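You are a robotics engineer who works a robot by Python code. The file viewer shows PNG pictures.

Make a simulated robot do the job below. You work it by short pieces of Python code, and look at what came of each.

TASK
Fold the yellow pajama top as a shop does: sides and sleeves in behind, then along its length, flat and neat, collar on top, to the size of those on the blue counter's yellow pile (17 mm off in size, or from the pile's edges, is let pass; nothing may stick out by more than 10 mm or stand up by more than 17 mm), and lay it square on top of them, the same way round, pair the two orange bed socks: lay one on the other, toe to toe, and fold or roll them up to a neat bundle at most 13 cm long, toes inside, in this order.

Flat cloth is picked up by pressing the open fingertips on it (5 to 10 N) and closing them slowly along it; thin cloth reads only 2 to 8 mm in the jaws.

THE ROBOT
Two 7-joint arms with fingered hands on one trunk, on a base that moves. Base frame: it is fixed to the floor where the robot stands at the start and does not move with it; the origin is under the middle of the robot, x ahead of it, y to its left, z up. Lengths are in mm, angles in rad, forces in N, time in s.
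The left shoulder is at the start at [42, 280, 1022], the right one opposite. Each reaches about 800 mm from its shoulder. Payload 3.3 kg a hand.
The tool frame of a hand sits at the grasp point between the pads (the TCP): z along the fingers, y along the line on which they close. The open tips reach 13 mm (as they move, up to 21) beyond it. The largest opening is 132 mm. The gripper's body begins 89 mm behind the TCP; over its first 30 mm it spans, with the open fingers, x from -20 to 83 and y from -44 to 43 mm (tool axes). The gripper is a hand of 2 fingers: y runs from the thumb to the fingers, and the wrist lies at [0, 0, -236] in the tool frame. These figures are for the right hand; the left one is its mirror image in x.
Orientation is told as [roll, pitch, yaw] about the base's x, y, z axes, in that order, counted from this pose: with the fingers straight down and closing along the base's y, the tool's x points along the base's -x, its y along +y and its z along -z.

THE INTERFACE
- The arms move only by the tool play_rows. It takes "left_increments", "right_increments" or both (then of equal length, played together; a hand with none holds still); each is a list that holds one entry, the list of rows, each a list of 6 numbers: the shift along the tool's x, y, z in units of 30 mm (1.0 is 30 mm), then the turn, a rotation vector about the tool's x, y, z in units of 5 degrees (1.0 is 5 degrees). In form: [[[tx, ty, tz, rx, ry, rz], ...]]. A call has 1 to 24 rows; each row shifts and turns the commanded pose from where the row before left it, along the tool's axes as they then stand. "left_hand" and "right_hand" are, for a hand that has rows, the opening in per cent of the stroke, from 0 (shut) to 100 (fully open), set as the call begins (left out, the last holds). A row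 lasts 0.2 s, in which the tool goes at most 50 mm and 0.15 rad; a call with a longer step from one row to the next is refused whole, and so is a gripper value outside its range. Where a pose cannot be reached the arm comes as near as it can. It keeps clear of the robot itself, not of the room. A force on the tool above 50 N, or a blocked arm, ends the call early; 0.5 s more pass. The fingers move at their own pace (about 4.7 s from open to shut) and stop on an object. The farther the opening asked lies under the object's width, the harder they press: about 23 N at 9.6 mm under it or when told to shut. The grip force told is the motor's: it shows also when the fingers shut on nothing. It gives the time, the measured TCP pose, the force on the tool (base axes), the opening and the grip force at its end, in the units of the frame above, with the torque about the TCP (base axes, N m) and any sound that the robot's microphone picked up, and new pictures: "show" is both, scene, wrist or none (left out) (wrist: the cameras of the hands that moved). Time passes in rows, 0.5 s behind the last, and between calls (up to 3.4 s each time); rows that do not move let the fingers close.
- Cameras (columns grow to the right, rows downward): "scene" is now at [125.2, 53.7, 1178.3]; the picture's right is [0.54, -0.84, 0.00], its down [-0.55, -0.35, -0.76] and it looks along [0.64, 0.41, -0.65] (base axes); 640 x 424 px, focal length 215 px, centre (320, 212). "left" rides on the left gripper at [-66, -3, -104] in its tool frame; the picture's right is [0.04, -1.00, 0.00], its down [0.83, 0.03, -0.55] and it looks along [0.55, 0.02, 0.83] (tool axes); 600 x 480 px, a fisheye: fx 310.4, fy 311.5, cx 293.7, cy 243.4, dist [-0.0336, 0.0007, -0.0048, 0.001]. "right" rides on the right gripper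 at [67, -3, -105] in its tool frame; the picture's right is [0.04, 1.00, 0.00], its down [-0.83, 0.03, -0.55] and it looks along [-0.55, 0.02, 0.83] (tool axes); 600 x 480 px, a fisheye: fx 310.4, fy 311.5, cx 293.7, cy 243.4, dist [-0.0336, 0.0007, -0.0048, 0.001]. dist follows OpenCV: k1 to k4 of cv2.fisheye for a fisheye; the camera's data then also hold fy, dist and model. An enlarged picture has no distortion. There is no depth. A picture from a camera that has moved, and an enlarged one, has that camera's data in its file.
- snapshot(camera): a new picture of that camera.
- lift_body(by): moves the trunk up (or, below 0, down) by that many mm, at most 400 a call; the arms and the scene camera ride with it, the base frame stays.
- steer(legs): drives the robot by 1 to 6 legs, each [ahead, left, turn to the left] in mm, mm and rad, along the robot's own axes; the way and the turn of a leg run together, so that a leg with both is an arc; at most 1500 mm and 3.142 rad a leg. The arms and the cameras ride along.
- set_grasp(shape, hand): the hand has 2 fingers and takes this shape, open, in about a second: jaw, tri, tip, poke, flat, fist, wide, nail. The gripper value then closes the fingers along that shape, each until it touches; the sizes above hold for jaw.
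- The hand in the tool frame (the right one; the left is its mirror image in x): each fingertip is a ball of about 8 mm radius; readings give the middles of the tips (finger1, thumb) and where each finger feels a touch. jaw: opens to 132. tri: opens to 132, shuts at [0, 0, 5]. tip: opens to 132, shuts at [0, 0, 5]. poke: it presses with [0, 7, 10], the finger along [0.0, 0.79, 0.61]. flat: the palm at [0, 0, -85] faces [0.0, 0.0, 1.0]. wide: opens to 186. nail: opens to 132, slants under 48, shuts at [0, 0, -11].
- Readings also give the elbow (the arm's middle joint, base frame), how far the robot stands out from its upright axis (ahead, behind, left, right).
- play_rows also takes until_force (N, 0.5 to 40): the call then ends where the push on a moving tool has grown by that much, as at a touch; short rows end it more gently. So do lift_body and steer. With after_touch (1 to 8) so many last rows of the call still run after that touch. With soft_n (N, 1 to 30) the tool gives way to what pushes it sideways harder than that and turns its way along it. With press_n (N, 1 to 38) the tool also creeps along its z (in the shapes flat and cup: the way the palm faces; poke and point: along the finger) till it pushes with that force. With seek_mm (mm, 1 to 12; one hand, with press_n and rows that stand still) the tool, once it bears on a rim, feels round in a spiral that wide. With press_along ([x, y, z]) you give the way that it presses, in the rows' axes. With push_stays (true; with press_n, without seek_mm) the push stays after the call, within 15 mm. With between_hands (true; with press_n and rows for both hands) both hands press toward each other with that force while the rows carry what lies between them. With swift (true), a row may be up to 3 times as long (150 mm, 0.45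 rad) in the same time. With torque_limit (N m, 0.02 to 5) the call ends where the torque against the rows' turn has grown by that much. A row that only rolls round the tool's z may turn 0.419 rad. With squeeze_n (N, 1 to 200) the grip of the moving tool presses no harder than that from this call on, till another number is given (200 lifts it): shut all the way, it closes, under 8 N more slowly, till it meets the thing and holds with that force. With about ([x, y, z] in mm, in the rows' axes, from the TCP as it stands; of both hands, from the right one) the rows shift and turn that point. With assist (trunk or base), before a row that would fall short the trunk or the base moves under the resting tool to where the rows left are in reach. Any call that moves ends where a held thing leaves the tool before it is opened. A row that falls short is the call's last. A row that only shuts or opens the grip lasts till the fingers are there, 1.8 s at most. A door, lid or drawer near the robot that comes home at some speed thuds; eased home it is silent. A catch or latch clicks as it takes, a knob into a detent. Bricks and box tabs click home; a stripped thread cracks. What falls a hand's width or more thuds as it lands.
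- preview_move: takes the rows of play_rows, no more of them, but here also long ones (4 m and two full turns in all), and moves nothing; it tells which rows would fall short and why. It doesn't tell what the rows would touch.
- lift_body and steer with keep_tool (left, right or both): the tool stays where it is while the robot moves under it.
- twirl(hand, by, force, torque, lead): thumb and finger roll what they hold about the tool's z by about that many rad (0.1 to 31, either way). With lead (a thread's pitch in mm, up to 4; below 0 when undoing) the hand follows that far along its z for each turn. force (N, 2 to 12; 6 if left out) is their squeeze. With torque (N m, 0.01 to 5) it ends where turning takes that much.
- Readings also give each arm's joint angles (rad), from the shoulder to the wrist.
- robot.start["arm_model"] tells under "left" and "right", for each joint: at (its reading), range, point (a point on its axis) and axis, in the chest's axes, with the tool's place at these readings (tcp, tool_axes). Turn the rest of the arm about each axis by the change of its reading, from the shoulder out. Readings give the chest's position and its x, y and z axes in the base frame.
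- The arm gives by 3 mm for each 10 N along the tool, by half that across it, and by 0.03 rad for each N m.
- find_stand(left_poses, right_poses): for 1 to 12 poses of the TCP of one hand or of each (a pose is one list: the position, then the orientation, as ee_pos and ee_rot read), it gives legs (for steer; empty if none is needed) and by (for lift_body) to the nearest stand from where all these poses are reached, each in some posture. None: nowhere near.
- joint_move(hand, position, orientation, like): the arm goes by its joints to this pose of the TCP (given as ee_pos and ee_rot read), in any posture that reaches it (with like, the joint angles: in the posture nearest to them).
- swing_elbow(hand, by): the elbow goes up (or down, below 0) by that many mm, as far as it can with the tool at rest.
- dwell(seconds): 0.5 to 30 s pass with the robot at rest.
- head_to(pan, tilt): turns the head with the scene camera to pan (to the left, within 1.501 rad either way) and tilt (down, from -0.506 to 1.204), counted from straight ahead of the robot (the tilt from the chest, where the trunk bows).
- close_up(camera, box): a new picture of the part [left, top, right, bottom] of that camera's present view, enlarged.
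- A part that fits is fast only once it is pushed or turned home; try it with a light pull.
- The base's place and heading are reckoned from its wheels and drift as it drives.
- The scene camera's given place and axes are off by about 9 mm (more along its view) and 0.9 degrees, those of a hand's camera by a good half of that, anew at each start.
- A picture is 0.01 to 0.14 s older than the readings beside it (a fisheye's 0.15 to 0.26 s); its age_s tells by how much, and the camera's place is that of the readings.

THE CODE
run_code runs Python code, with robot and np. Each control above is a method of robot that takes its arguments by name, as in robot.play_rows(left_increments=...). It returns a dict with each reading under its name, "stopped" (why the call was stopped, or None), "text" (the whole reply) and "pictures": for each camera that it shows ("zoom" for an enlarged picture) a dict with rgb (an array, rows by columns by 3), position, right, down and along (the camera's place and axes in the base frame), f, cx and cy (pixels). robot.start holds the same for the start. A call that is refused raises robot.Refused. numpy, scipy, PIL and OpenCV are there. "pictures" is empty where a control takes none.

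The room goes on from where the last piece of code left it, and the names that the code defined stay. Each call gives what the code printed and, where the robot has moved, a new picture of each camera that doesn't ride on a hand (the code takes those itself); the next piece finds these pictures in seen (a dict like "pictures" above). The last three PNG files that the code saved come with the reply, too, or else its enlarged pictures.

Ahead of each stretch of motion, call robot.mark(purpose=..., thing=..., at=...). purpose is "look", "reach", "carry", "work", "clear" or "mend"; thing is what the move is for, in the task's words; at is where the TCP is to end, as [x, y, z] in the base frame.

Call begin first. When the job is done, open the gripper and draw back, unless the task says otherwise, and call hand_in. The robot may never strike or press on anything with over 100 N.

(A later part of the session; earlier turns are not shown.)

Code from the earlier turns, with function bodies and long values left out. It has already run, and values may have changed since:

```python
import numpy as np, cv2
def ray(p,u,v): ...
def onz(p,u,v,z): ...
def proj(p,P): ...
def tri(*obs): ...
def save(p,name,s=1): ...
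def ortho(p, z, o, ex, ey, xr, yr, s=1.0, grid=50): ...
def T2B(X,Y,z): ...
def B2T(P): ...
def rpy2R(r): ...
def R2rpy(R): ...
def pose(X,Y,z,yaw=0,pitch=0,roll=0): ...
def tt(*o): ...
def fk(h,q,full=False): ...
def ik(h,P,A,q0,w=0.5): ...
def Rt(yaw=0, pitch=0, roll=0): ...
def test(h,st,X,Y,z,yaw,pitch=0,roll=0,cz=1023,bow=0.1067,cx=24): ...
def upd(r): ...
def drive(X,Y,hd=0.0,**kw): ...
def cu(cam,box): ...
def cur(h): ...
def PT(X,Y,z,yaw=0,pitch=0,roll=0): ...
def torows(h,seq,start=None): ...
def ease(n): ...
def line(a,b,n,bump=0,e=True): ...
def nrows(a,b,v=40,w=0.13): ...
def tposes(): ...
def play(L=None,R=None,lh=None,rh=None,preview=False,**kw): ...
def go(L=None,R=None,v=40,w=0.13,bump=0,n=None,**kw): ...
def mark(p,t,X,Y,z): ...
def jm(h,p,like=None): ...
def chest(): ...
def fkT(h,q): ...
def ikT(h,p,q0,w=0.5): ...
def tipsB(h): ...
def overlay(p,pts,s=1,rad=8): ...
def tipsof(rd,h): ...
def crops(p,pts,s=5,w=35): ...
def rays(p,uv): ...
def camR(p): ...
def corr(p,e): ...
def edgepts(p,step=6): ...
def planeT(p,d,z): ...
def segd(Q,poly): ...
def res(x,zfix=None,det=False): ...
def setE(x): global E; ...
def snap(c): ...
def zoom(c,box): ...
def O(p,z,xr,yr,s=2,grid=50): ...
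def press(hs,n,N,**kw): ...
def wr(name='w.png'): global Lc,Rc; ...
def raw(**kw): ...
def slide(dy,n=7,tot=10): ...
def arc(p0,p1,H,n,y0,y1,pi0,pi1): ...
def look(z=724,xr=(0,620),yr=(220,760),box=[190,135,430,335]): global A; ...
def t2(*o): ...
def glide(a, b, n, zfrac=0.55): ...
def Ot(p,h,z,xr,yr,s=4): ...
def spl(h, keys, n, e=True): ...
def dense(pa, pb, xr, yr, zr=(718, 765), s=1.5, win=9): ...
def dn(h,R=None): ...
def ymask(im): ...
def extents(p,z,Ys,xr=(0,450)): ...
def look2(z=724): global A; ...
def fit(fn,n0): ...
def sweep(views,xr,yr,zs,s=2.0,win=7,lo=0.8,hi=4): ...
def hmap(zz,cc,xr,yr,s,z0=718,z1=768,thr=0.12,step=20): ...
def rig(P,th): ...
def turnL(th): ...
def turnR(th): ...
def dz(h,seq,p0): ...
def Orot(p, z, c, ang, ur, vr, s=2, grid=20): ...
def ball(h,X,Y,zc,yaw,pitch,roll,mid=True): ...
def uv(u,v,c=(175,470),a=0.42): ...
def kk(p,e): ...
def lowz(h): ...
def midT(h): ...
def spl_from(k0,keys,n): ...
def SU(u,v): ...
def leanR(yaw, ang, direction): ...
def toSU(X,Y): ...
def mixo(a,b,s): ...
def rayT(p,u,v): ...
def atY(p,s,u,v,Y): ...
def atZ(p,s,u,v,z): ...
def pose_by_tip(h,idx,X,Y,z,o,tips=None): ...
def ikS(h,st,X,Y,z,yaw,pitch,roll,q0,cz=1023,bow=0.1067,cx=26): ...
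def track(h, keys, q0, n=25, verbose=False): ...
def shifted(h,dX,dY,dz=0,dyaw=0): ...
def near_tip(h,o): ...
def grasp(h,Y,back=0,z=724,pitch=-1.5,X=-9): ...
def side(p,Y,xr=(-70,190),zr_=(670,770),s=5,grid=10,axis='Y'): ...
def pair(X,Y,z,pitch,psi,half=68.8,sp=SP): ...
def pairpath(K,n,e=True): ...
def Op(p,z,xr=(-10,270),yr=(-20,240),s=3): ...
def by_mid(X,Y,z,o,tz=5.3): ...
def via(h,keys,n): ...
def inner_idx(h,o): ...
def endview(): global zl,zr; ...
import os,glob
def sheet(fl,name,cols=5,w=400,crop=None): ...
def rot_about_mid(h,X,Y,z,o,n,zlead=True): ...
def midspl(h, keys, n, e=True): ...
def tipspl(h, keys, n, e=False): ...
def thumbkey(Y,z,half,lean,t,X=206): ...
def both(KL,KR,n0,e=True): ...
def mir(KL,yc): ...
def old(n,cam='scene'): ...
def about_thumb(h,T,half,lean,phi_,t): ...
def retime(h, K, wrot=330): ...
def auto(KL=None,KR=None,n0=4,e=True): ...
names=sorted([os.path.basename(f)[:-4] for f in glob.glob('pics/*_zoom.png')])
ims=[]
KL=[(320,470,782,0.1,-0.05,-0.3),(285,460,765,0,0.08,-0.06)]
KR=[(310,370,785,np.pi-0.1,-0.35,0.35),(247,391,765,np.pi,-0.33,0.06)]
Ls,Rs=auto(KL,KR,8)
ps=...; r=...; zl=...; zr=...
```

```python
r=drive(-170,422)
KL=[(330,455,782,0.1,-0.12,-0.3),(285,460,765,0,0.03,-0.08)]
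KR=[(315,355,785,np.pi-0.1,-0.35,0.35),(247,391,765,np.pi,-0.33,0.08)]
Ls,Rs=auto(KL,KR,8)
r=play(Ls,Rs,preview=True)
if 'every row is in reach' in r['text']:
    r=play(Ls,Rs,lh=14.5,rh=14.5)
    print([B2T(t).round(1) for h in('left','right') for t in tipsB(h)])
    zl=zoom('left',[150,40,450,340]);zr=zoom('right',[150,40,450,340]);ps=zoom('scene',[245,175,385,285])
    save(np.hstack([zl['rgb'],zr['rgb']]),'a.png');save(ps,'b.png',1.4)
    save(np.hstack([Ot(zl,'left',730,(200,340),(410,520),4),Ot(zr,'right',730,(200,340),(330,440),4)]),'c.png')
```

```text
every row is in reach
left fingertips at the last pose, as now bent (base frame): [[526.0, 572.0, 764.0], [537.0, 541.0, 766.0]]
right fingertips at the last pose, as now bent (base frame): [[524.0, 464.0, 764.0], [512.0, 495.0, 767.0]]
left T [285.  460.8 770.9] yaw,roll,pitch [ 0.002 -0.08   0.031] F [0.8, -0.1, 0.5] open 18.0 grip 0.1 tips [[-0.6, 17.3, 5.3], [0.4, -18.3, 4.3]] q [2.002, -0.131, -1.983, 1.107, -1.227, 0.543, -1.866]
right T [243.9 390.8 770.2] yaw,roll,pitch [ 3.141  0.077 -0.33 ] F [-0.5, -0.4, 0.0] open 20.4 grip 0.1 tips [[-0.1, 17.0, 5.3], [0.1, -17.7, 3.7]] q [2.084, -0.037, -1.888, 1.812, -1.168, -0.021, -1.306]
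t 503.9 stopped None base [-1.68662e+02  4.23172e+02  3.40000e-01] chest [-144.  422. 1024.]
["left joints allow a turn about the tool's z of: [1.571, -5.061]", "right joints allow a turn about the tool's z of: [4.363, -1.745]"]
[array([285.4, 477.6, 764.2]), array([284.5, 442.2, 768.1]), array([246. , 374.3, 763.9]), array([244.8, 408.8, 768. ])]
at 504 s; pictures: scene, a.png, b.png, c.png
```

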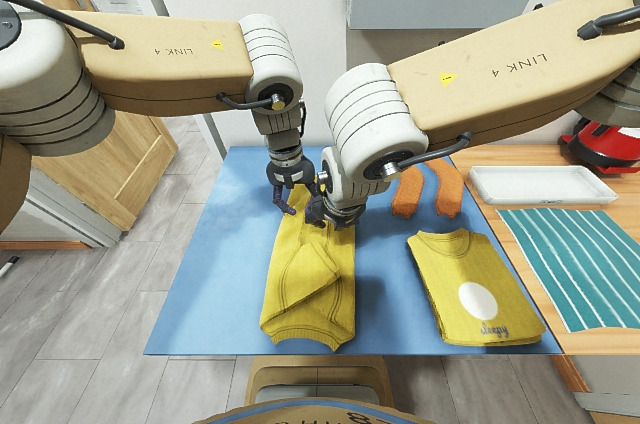

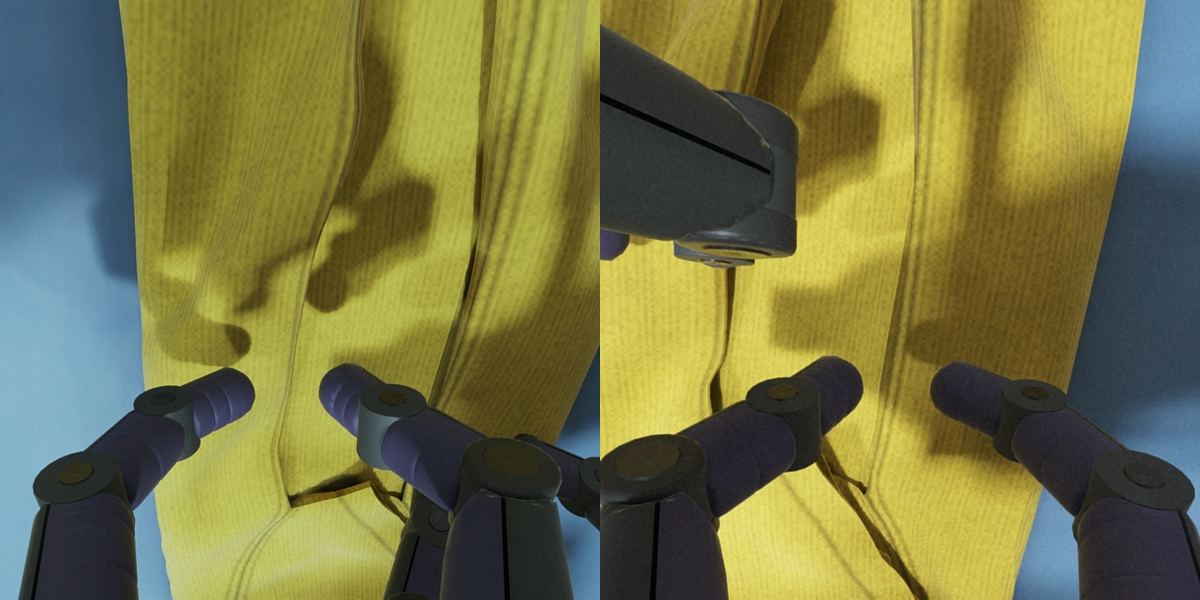

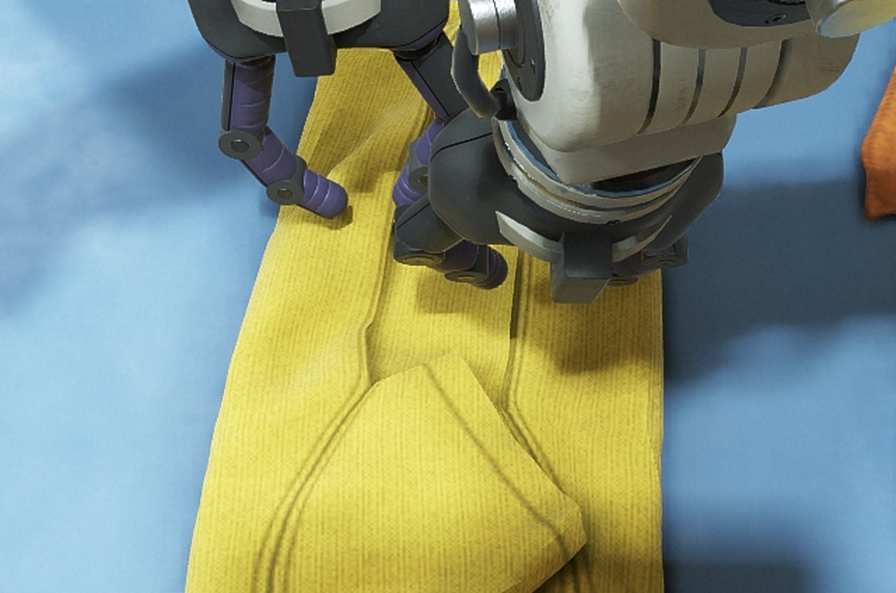

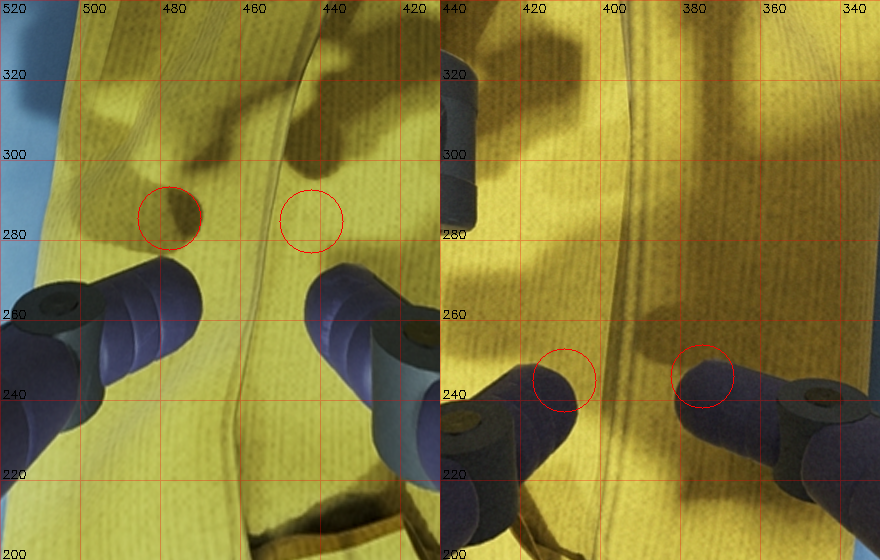

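```python
KL=[(285,459.5,732,0,0.12,-0.01)];KR=[(246,391,732,np.pi,-0.38,0.0)]
Ls,Rs=auto(KL,KR,6)
r=play(Ls,Rs,preview=True)
if 'every row is in reach' in r['text']:
    r=play(Ls,Rs)
    print([B2T(t).round(1) for h in('left','right') for t in tipsB(h)])
    zl=zoom('left',[200,100,400,300]);zr=zoom('right',[190,100,390,300]);ps=zoom('scene',[265,195,365,265])
    save(np.hstack([zl['rgb'],zr['rgb']]),'a.png');save(ps,'b.png',1.4)
```

```text
left hand would fall short: row 5, 6 (row 5: the arm would meet the robot's body; short by 5.0 mm and 0.017 rad; the last pose is in reach with the trunk moved by -150.0 mm; with assist the robot looks for a place from which the rows are in reach)
left fingertips at the last pose, as now bent (base frame): [[526.0, 573.0, 731.0], [538.0, 539.0, 731.0]]
right fingertips at the last pose, as now bent (base frame): [[524.0, 463.0, 732.0], [512.0, 496.0, 733.0]]
at 504 s; pictures: scene
```

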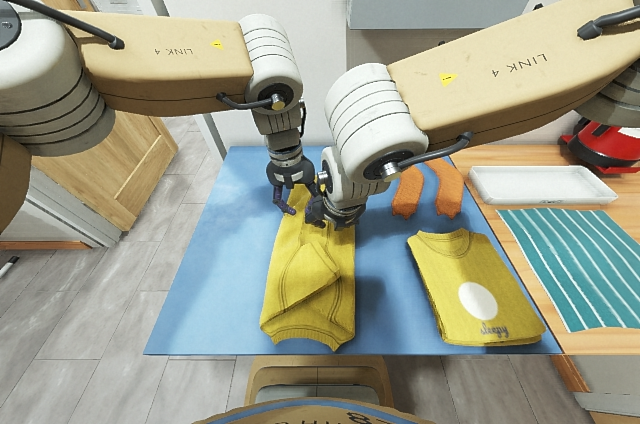

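```python
for pl,ll in((0.04,-0.03),(0.0,-0.04),(-0.05,-0.05)):
    KL=[(286,459.5,732.2,0,pl,ll)];KR=[(246,391,732,np.pi,-0.42,0.01)]
    Ls,Rs=auto(KL,KR,6)
    r=play(Ls,Rs,preview=True)
    if 'every row is in reach' in r['text']:break
if 'every row is in reach' in r['text']:
    r=play(Ls,Rs)
    print([B2T(t).round(1) for h in('left','right') for t in tipsB(h)])
    zl=zoom('left',[200,100,400,300]);zr=zoom('right',[190,100,390,300]);ps=zoom('scene',[265,195,365,265])
    save(np.hstack([zl['rgb'],zr['rgb']]),'a.png');save(ps,'b.png',1.4)
```

```text
every row is in reach
left fingertips at the last pose, as now bent (base frame): [[527.0, 574.0, 731.0], [539.0, 540.0, 732.0]]
right fingertips at the last pose, as now bent (base frame): [[524.0, 463.0, 732.0], [512.0, 496.0, 733.0]]
left T [286.4 460.  738.1] yaw,roll,pitch [-0.002 -0.03   0.04 ] F [0.6, 0.4, 2.9] open 18.6 grip 0.1 tips [[0.0, 17.5, 4.8], [0.4, -18.3, 4.3]] q [1.936, -0.218, -2.07, 1.0, -1.21, 0.555, -1.892]
right T [244.2 391.7 737.6] yaw,roll,pitch [ 3.138  0.011 -0.419] F [0.1, -0.6, 0.6] open 20.7 grip 0.1 tips [[-0.1, 17.0, 5.3], [0.1, -17.7, 3.7]] q [2.039, -0.162, -1.979, 1.803, -1.183, -0.15, -1.19]
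t 505.6 stopped None base [-1.68629e+02  4.23267e+02  3.40000e-01] chest [-144.  422. 1025.]
["left joints allow a turn about the tool's z of: [1.396, -5.061]", "right joints allow a turn about the tool's z of: [4.189, -1.396]"]
[array([286.2, 477.3, 732.8]), array([285.8, 441.6, 734.4]), array([246.3, 374.7, 732.5]), array([245.8, 409.4, 734.5])]
at 506 s; pictures: scene, a.png, b.png
```

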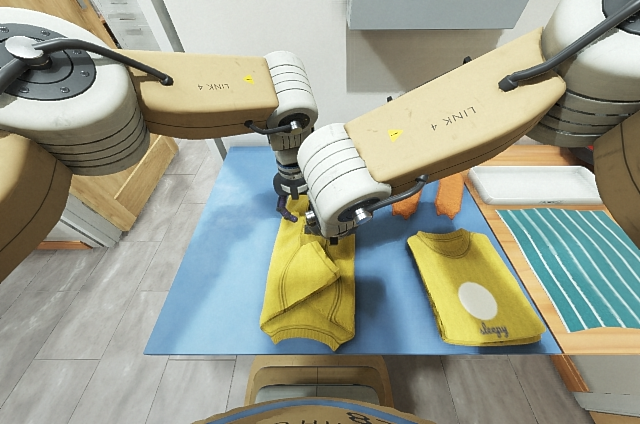

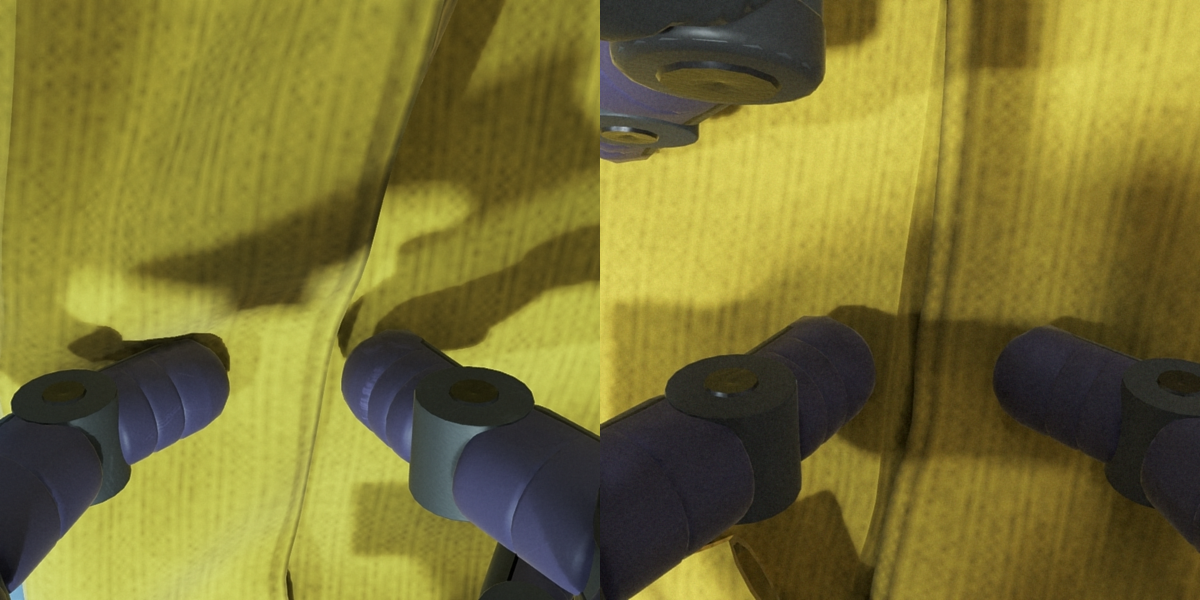

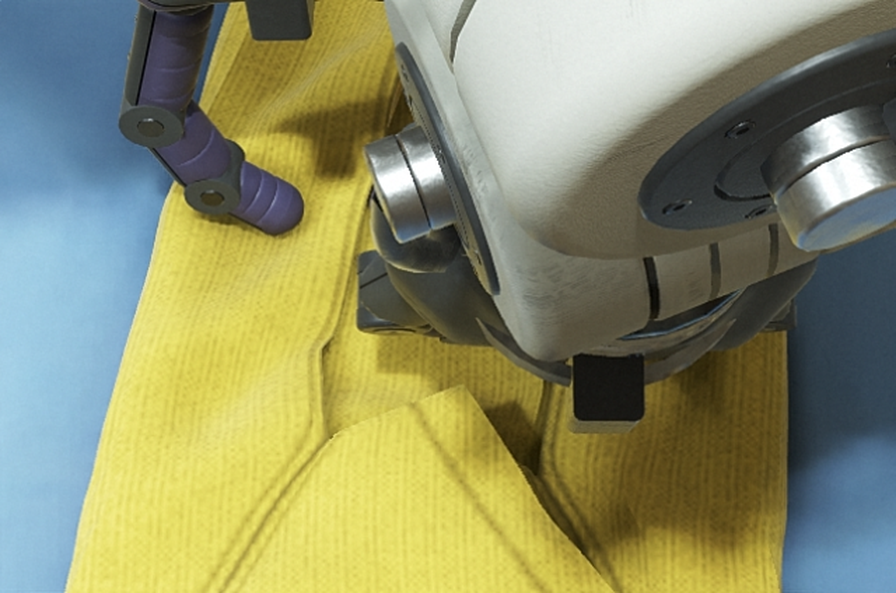

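```python
Rs=midspl('right',[(246,391.5,731.2,np.pi,-0.44,-0.055,1)],2)
r=play(None,Rs,preview=True)
if 'every row is in reach' in r['text']:
    r=play(None,Rs);print([B2T(t).round(1) for t in tipsB('right')])
    Rs=midspl('right',[(246,390.5,731,np.pi,-0.44,-0.02,1.5),(246,388.5,732.8,np.pi,-0.44,0.12,3.5),(246,388.5,732.8,np.pi,-0.44,0.12,6)],6,False)
    r=play(None,Rs,rh=0);print([B2T(t).round(1) for t in tipsB('right')])
    _,Rs=auto(None,[(246,389,750,np.pi,-0.35,0.5)],5)
    r=play(None,Rs)
    zl=zoom('left',[300,200,560,460]);zr=zoom('right',[170,80,410,320]);ps=zoom('scene',[265,195,375,275])
    save(np.hstack([zl['rgb'],zr['rgb']]),'a.png');save(ps,'b.png',1.4)
```

```text
every row is in reach
right fingertips at the last pose, as now bent (base frame): [[523.0, 463.0, 731.0], [512.0, 496.0, 731.0]]
left T [286.5 459.9 738. ] yaw,roll,pitch [-0.004 -0.03   0.04 ] F [0.5, 0.5, 2.9] open 18.6 grip 0.1 tips [[0.0, 17.5, 4.8], [0.4, -18.3, 4.3]] q [1.936, -0.22, -2.07, 0.998, -1.21, 0.555, -1.892]
right T [244.2 392.3 736.3] yaw,roll,pitch [-3.138 -0.05  -0.438] F [0.0, -0.5, 2.2] open 19.5 grip 0.0 tips [[-0.1, 17.0, 5.3], [0.1, -17.7, 3.7]] q [2.042, -0.237, -1.99, 1.747, -1.234, -0.12, -1.164]
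t 506.5 stopped None base [-1.68629e+02  4.23267e+02  3.40000e-01] chest [-144.  422. 1025.]
["right joints allow a turn about the tool's z of: [4.189, -0.349]"]
[array([246. , 375.1, 732.3]), array([246.1, 409.8, 732.2])]
left T [286.4 459.7 738.1] yaw,roll,pitch [-0.002 -0.03   0.04 ] F [0.7, -0.1, 2.9] open 18.6 grip 0.0 tips [[0.0, 17.5, 4.8], [0.4, -18.3, 4.3]] q [1.936, -0.22, -2.07, 0.998, -1.21, 0.555, -1.894]
right T [243.5 387.3 738.1] yaw,roll,pitch [ 3.141  0.113 -0.443] F [-0.7, -0.6, 4.4] open 0.0 grip 23.0 tips [[-0.5, 7.9, 5.9], [0.3, -7.8, 5.5]] q [2.026, -0.052, -1.981, 1.929, -1.114, -0.271, -1.206]
t 507.9 stopped None base [-1.68629e+02  4.23267e+02  3.40000e-01] chest [-144.  422. 1025.]
["right joints allow a turn about the tool's z of: [4.189, -1.92]"]
[array([245.9, 380.1, 731.8]), array([245.7, 395.7, 734.1])]
left T [286.6 459.3 738.3] yaw,roll,pitch [-0.002 -0.028  0.04 ] F [0.4, 0.1, 2.6] open 18.6 grip 0.0 tips [[-0.1, 17.1, 5.3], [0.4, -18.3, 4.3]] q [1.937, -0.218, -2.068, 1.002, -1.21, 0.553, -1.892]
right T [244.  385.4 752.8] yaw,roll,pitch [-3.14   0.502 -0.352] F [-0.5, 0.0, -0.1] open 0.0 grip 23.1 tips [[-0.5, 7.9, 5.9], [0.3, -7.8, 5.5]] q [1.906, 0.407, -1.946, 2.061, -0.721, -0.288, -1.669]
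t 509.4 stopped None base [-1.68629e+02  4.23267e+02  3.40000e-01] chest [-144.  421. 1025.]
["right joints allow a turn about the tool's z of: [4.887, -1.396]"]
at 509 s; pictures: scene, a.png, b.png
```

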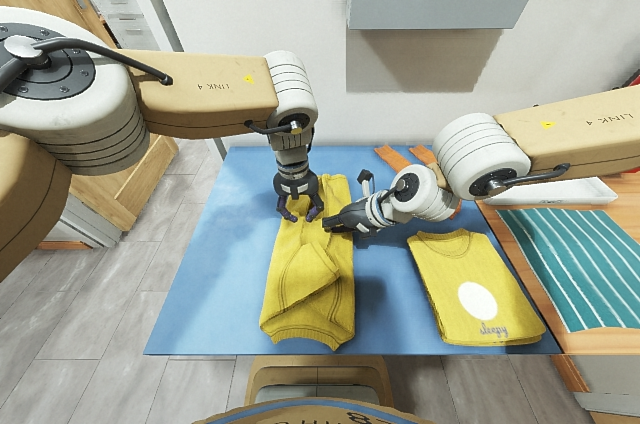

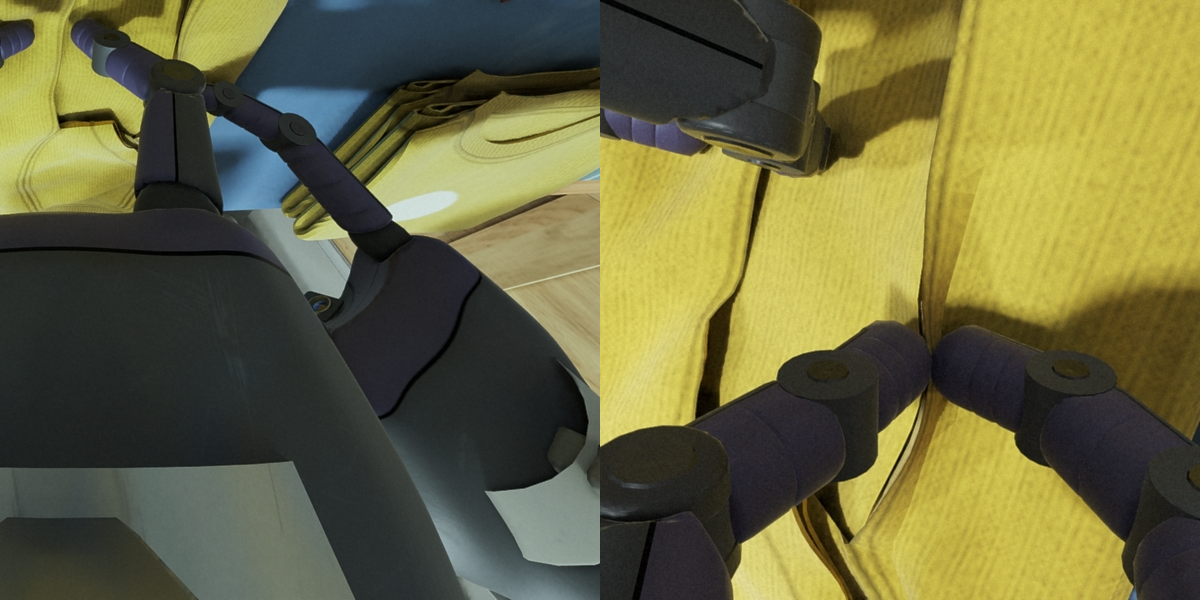

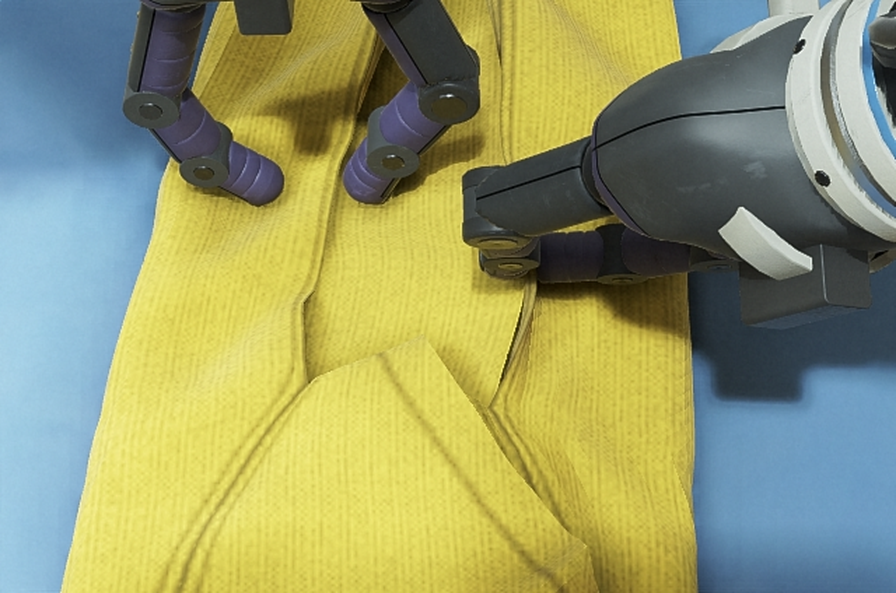

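```python
mark('mend','yellow pajama top (let go, reach for the left cuff)',222,405,775)
_,Rs=auto(None,[(246,386,736,np.pi,-0.35,0.3)],3)
r=play(None,Rs)
KR=[(246,390,736.5,np.pi,-0.35,0.3,3),(246,390,742,np.pi,-0.35,0.35,4.5),(238,392,772,np.pi+0.2,-0.15,0.5,8),(225,400,778,np.pi+0.45,0.15,0.52,12)]
KL=[(286,460,745,0,0.03,-0.05,2),(295,480,775,0.1,-0.05,-0.3,6),(315,520,790,0.35,-0.1,-0.55,12)]
Ls,Rs=fit(lambda n:(midspl('left',KL,n,False),midspl('right',KR,n,False)),12)
r=play(Ls,Rs,preview=True)
if 'every row is in reach' in r['text']:
    r=play(Ls,Rs,rh=14)
    zl=zoom('left',[250,200,520,470]);zr=zoom('right',[150,60,430,340]);ps=zoom('scene',[215,155,415,365])
    save(np.hstack([zl['rgb'],zr['rgb']]),'a.png');save(ps,'b.png',1.4);save(O(ps,733,(-20,480),(280,580),2,20),'c.png')
```

```text
left T [286.5 459.4 738.2] yaw,roll,pitch [-0.004 -0.028  0.04 ] F [0.4, 0.0, 2.8] open 18.6 grip 0.1 tips [[-0.1, 17.1, 5.3], [0.4, -18.3, 4.3]] q [1.937, -0.218, -2.068, 1.0, -1.21, 0.553, -1.892]
right T [244.6 385.  741. ] yaw,roll,pitch [ 3.138  0.303 -0.348] F [-0.7, -0.3, 0.5] open 0.0 grip 22.7 tips [[-0.5, 7.9, 5.9], [0.3, -7.8, 5.5]] q [1.965, 0.195, -1.953, 1.981, -0.923, -0.255, -1.447]
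t 510.4 stopped None base [-1.68662e+02  4.23172e+02  3.40000e-01] chest [-144.  421. 1025.]
["right joints allow a turn about the tool's z of: [4.538, -1.745]"]
every row is in reach
left fingertips at the last pose, as now bent (base frame): [[530.0, 635.0, 779.0], [550.0, 612.0, 798.0]]
right fingertips at the last pose, as now bent (base frame): [[500.0, 475.0, 773.0], [490.0, 485.0, 781.0]]
left T [314.6 523.5 792.3] yaw,roll,pitch [ 0.348 -0.554 -0.103] F [0.1, 0.1, 0.5] open 17.4 grip 0.1 tips [[-0.6, 17.2, 6.5], [0.4, -18.3, 4.3]] q [1.843, 0.534, -1.726, 1.557, -0.955, 0.326, -1.676]
right T [225.8 398.1 782.3] yaw,roll,pitch [-2.689  0.52   0.151] F [-0.3, -0.3, -0.2] open 19.8 grip 0.1 tips [[-0.6, 18.2, 4.7], [0.2, -17.8, 3.8]] q [1.963, 0.328, -1.927, 1.684, -0.752, 0.45, -2.026]
t 513.9 stopped None base [-1.68629e+02  4.23267e+02  3.40000e-01] chest [-143.  422. 1025.]
["left joints allow a turn about the tool's z of: [1.745, -4.887]", "right joints allow a turn about the tool's z of: [5.236, -1.222]"]
at 514 s; pictures: scene, a.png, b.png, c.png
```

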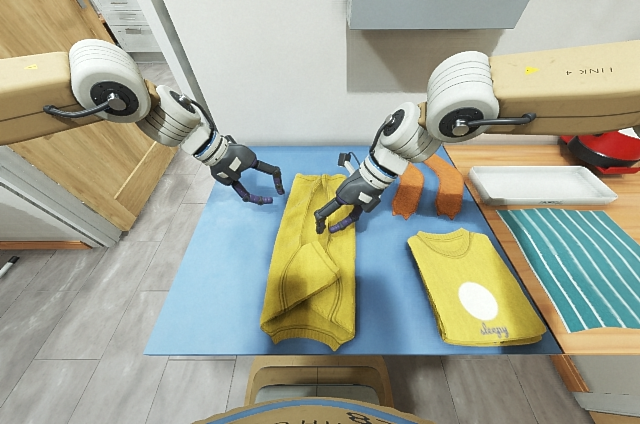

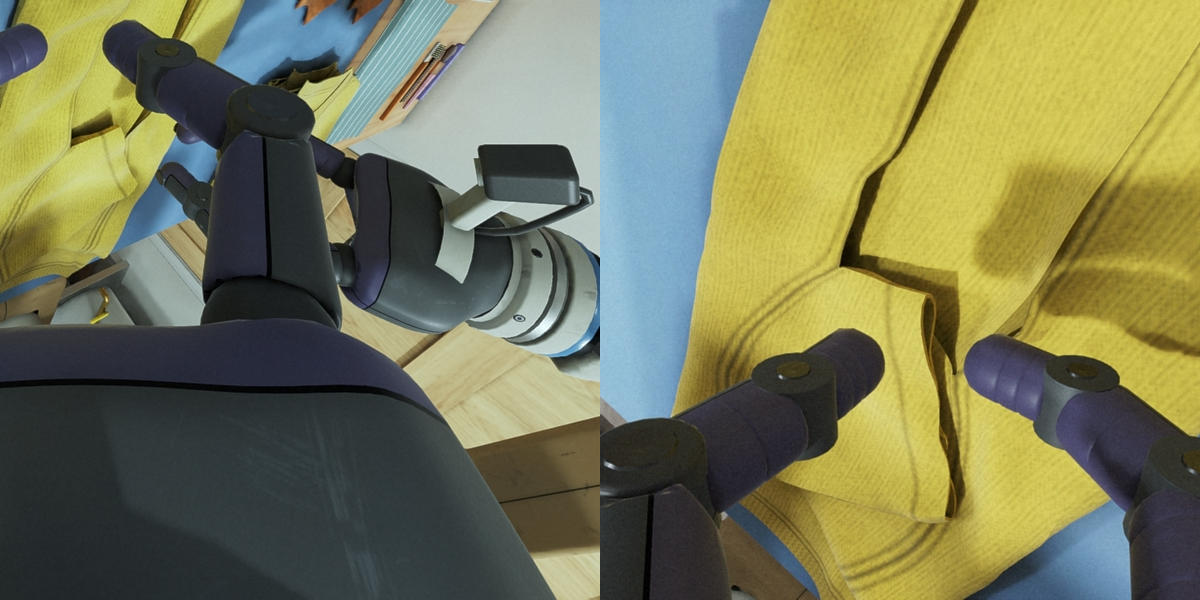

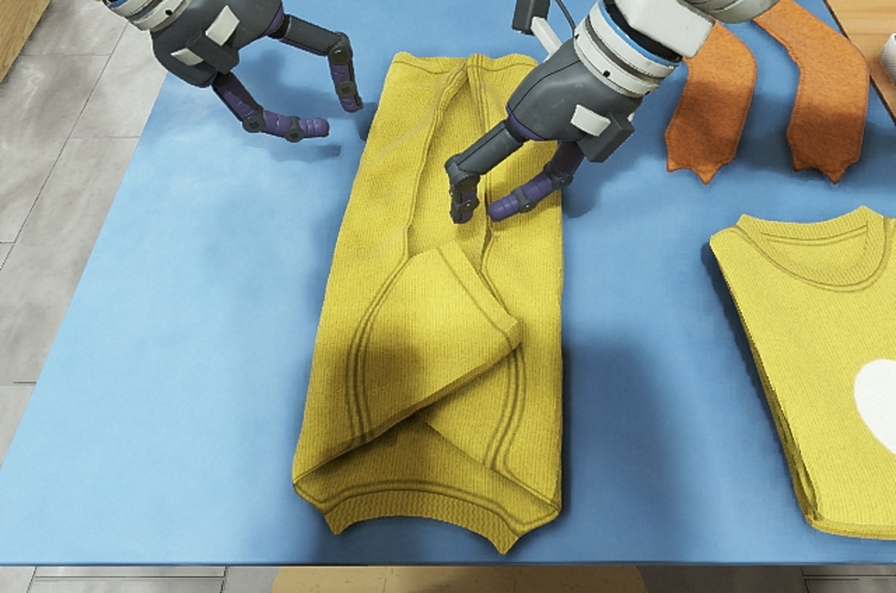

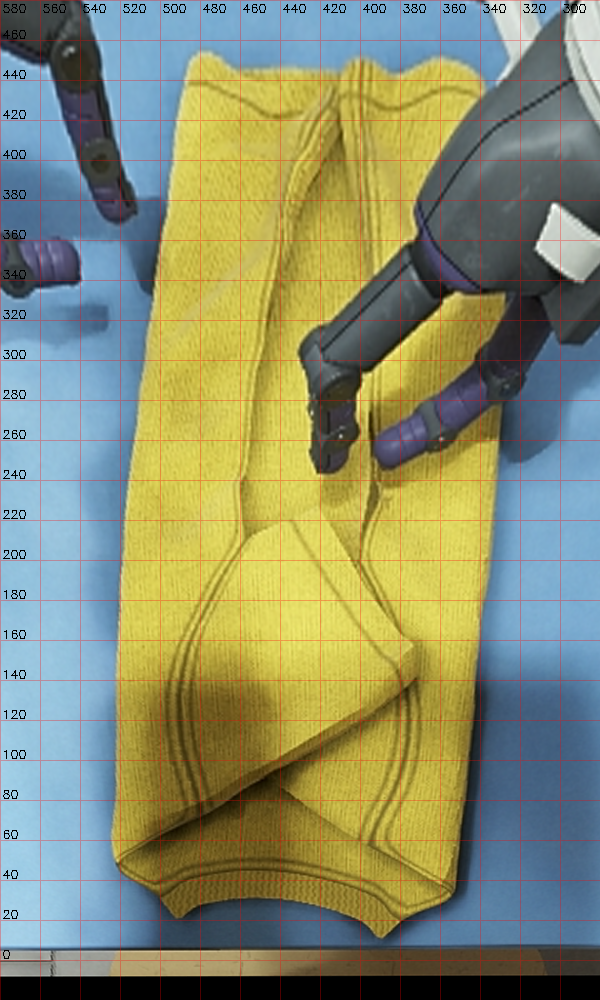

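```python
zl=zoom('left',[265,225,335,295]);zr=zoom('right',[245,160,345,260]);ps=zoom('scene',[295,230,355,280])
save(np.hstack([zl['rgb'],zr['rgb']]),'a.png');save(ps,'b.png',1.2)
save(np.hstack([O(zl,738,(160,250),(380,470),6,20),O(zr,738,(160,250),(380,470),6,20),O(ps,738,(160,250),(380,470),6,20)]),'c.png')
```

```text
at 514 s; pictures: a.png, b.png, c.png
```

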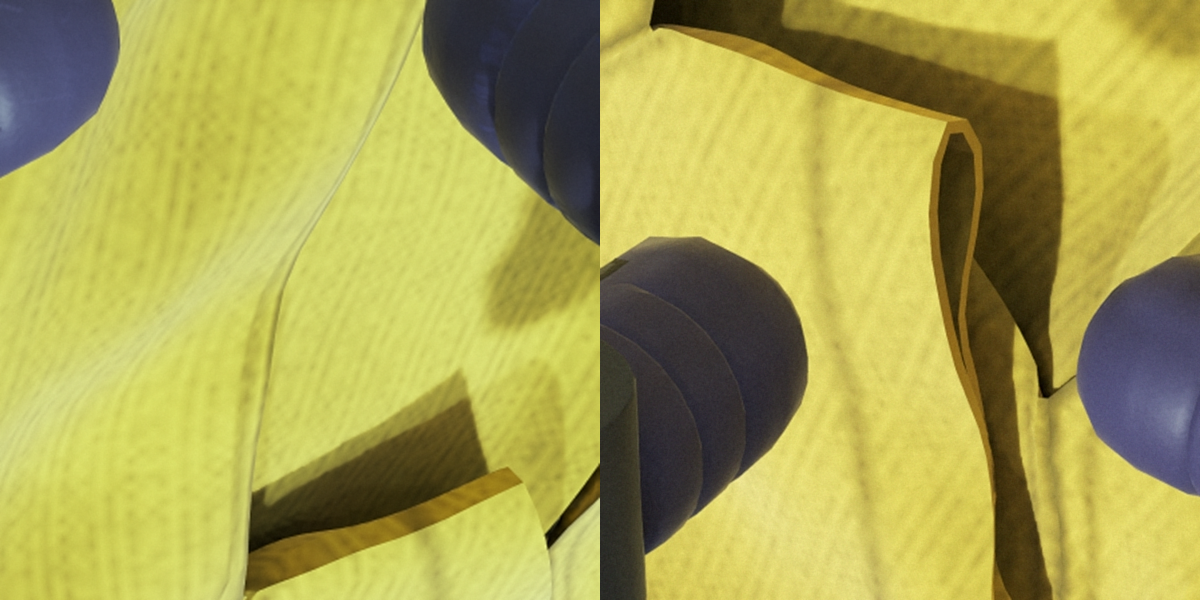

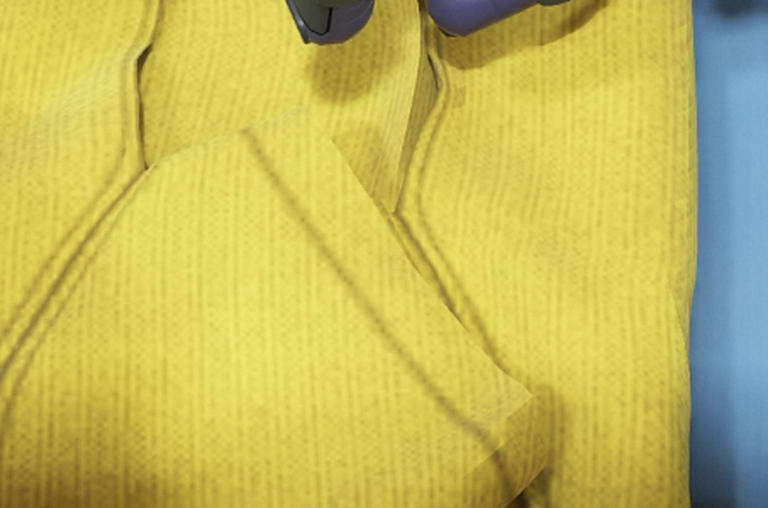

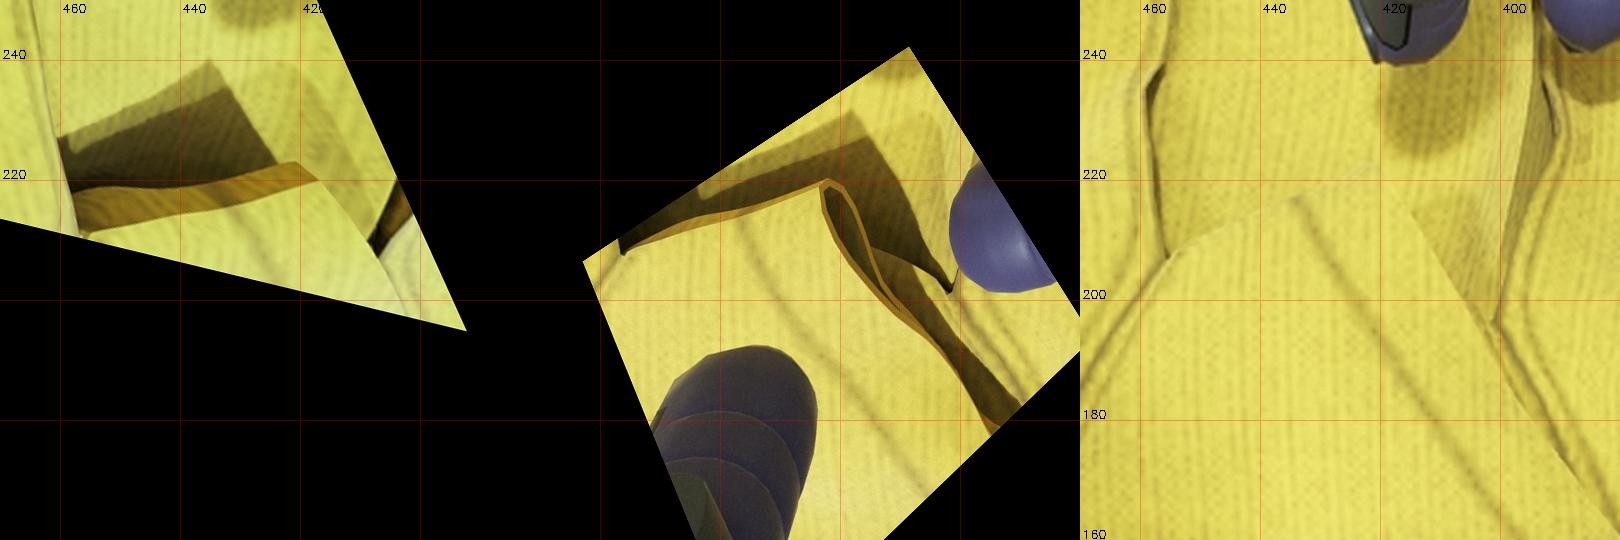

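```python
mark('mend','yellow pajama top (pinch the left cuff)',215,422,746)
phi=-0.72;oR=leanR(np.pi+(np.pi/2+phi),0.68,phi);print(oR)
KR=[(228,413,762,*mixo(oR,(np.pi+0.45,0.15,0.52),0.15)),(222,419,744.5,*oR)]
_,Rs=auto(None,KR,6)
r=play(None,Rs,preview=True)
if 'every row is in reach' in r['text']:
    r=play(None,Rs);print([B2T(t).round(1) for t in tipsB('right')])
    zr=zoom('right',[200,110,380,270]);A=zr['rgb']
    Rs=midspl('right',[(216,423,741.5,*oR,2),(212.5,425.5,741,*oR,3.5),(212.5,425.5,741,*oR,6)],6,False)
    r=play(None,Rs,rh=0);print([B2T(t).round(1) for t in tipsB('right')])
    Rs=line(cur('right'),shifted('right',-2,0,25),4)
    r=play(None,Rs)
    zl=zoom('left',[230,200,380,350]);zr=zoom('right',[170,80,410,320]);ps=zoom('scene',[265,195,375,295])
    save(np.hstack([A,zl['rgb'],zr['rgb']]),'a.png');save(ps,'b.png',1.2)
```

```text
(4.113856850833977, 0.5462491585706308, 0.4275213122688033)
every row is in reach
right fingertips at the last pose, as now bent (base frame): [[499.0, 491.0, 733.0], [474.0, 501.0, 757.0]]
left T [314.5 524.  792.1] yaw,roll,pitch [ 0.348 -0.554 -0.103] F [0.2, 0.1, 0.6] open 17.4 grip 0.1 tips [[-0.6, 17.2, 6.5], [0.4, -18.3, 4.3]] q [1.843, 0.534, -1.724, 1.559, -0.955, 0.326, -1.676]
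right T [224.3 416.  748.4] yaw,roll,pitch [-2.17   0.424  0.542] F [-0.7, -0.1, 0.1] open 19.5 grip 0.1 tips [[-0.6, 18.2, 4.7], [0.2, -17.8, 3.8]] q [1.871, -0.024, -2.206, 1.073, -0.668, 1.084, -2.538]
t 516.1 stopped None base [-1.68629e+02  4.23267e+02  3.40000e-01] chest [-143.  423. 1025.]
["right joints allow a turn about the tool's z of: [2.793, -0.873]"]
[array([232.4, 408.2, 733.4]), array([212.2, 426.9, 756.6])]
left T [314.5 523.9 792.1] yaw,roll,pitch [ 0.348 -0.554 -0.103] F [0.2, 0.2, 0.5] open 17.4 grip 0.0 tips [[-0.6, 17.2, 6.5], [0.4, -18.3, 4.3]] q [1.843, 0.534, -1.724, 1.559, -0.955, 0.326, -1.676]
right T [215.3 423.4 745.4] yaw,roll,pitch [-2.166  0.432  0.554] F [-1.0, -0.3, -0.3] open 0.0 grip 22.5 tips [[-0.5, 6.4, 7.6], [0.1, -7.8, 5.8]] q [1.859, -0.019, -2.178, 1.103, -0.668, 1.052, -2.52]
t 517.7 stopped None base [-1.68629e+02  4.23267e+02  3.40000e-01] chest [-143.  423. 1025.]
["right joints allow a turn about the tool's z of: [6.109, -0.873]"]
[array([215.1, 423. , 735.5]), array([208.1, 429.9, 745.9])]
left T [314.5 524.  792.1] yaw,roll,pitch [ 0.348 -0.554 -0.103] F [0.2, 0.2, 0.5] open 17.4 grip 0.1 tips [[-0.6, 17.2, 6.5], [0.4, -18.3, 4.3]] q [1.843, 0.534, -1.726, 1.559, -0.955, 0.326, -1.676]
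right T [212.6 423.2 770.5] yaw,roll,pitch [-2.166  0.43   0.552] F [-0.8, -0.1, 0.2] open 0.0 grip 23.2 tips [[-0.5, 6.4, 7.6], [0.7, -6.9, 5.9]] q [1.916, 0.005, -2.147, 1.155, -0.688, 1.061, -2.494]
t 518.9 stopped None base [-1.68629e+02  4.23267e+02  3.40000e-01] chest [-143.  423. 1025.]
["right joints allow a turn about the tool's z of: [6.109, -1.047]"]
at 519 s; pictures: scene, a.png, b.png
```

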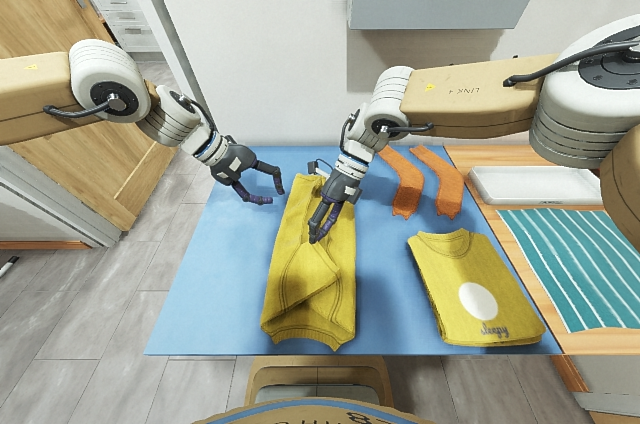

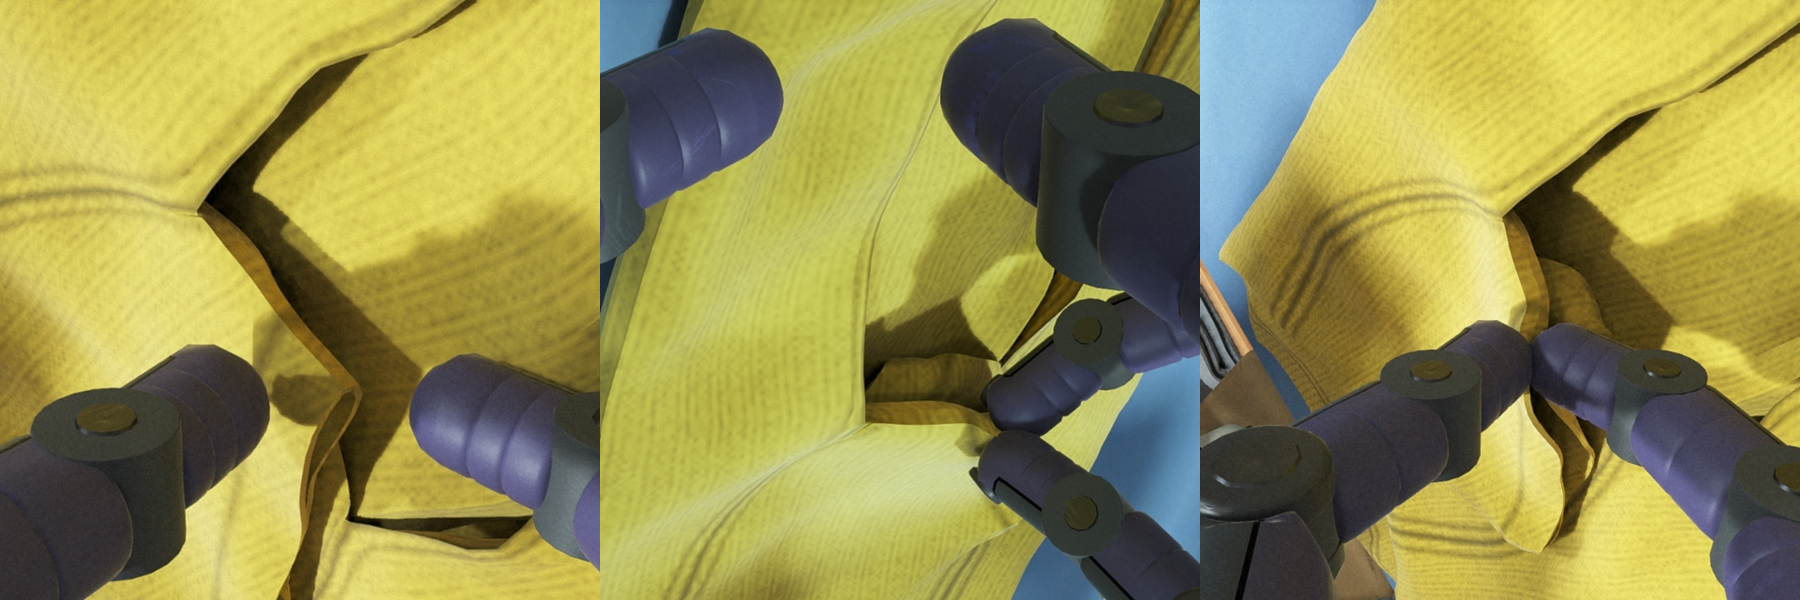

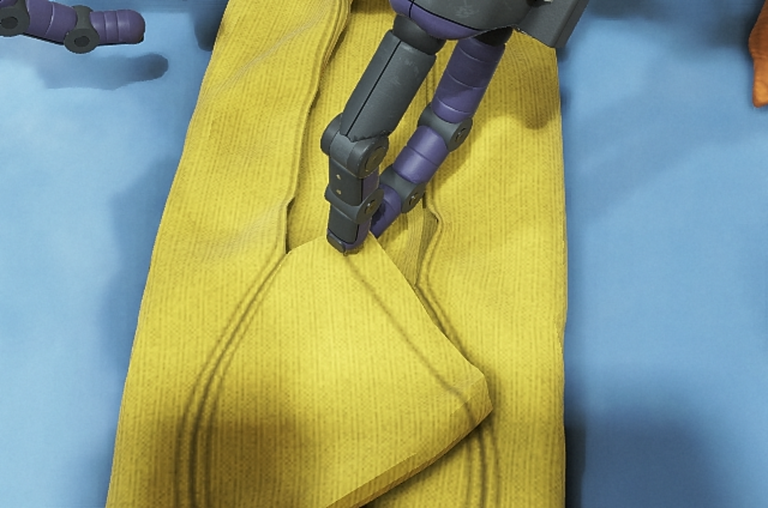

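```python
mark('mend','yellow pajama top (lay the left side farther in)',196,394,752)
o2=leanR(np.pi+(np.pi/2-0.9),0.62,-0.9)
KR=[(209,440,808,*oR),(202,418,810,*mixo(oR,o2,0.5)),(196,398,780,*o2),(195,396,749,*o2)]
_,Rs=auto(None,KR,13)
r=play(None,Rs)
zl=zoom('left',[200,130,440,370]);zr=zoom('right',[130,40,450,360]);ps=zoom('scene',[215,155,415,365])
save(np.hstack([zl['rgb'],zr['rgb']]),'a.png');save(ps,'b.png',1.4);save(O(ps,733,(-20,480),(280,580),2,20),'c.png')
```

```text
left T [314.5 523.6 792.2] yaw,roll,pitch [ 0.348 -0.554 -0.103] F [0.2, 0.1, 0.5] open 17.4 grip 0.1 tips [[-0.6, 17.2, 6.5], [0.4, -18.3, 4.3]] q [1.843, 0.534, -1.726, 1.559, -0.955, 0.326, -1.676]
right T [197.  393.8 753.1] yaw,roll,pitch [-2.366  0.472  0.415] F [-1.2, 0.0, 0.0] open 0.0 grip 23.0 tips [[-0.5, 6.4, 7.6], [0.7, -6.9, 5.9]] q [1.904, 0.234, -2.033, 1.511, -0.721, 0.717, -2.321]
t 522.1 stopped None base [-1.68629e+02  4.23267e+02  3.40000e-01] chest [-143.  422. 1025.]
["right joints allow a turn about the tool's z of: [5.585, -1.047]"]
at 522 s; pictures: scene, a.png, b.png, c.png
```

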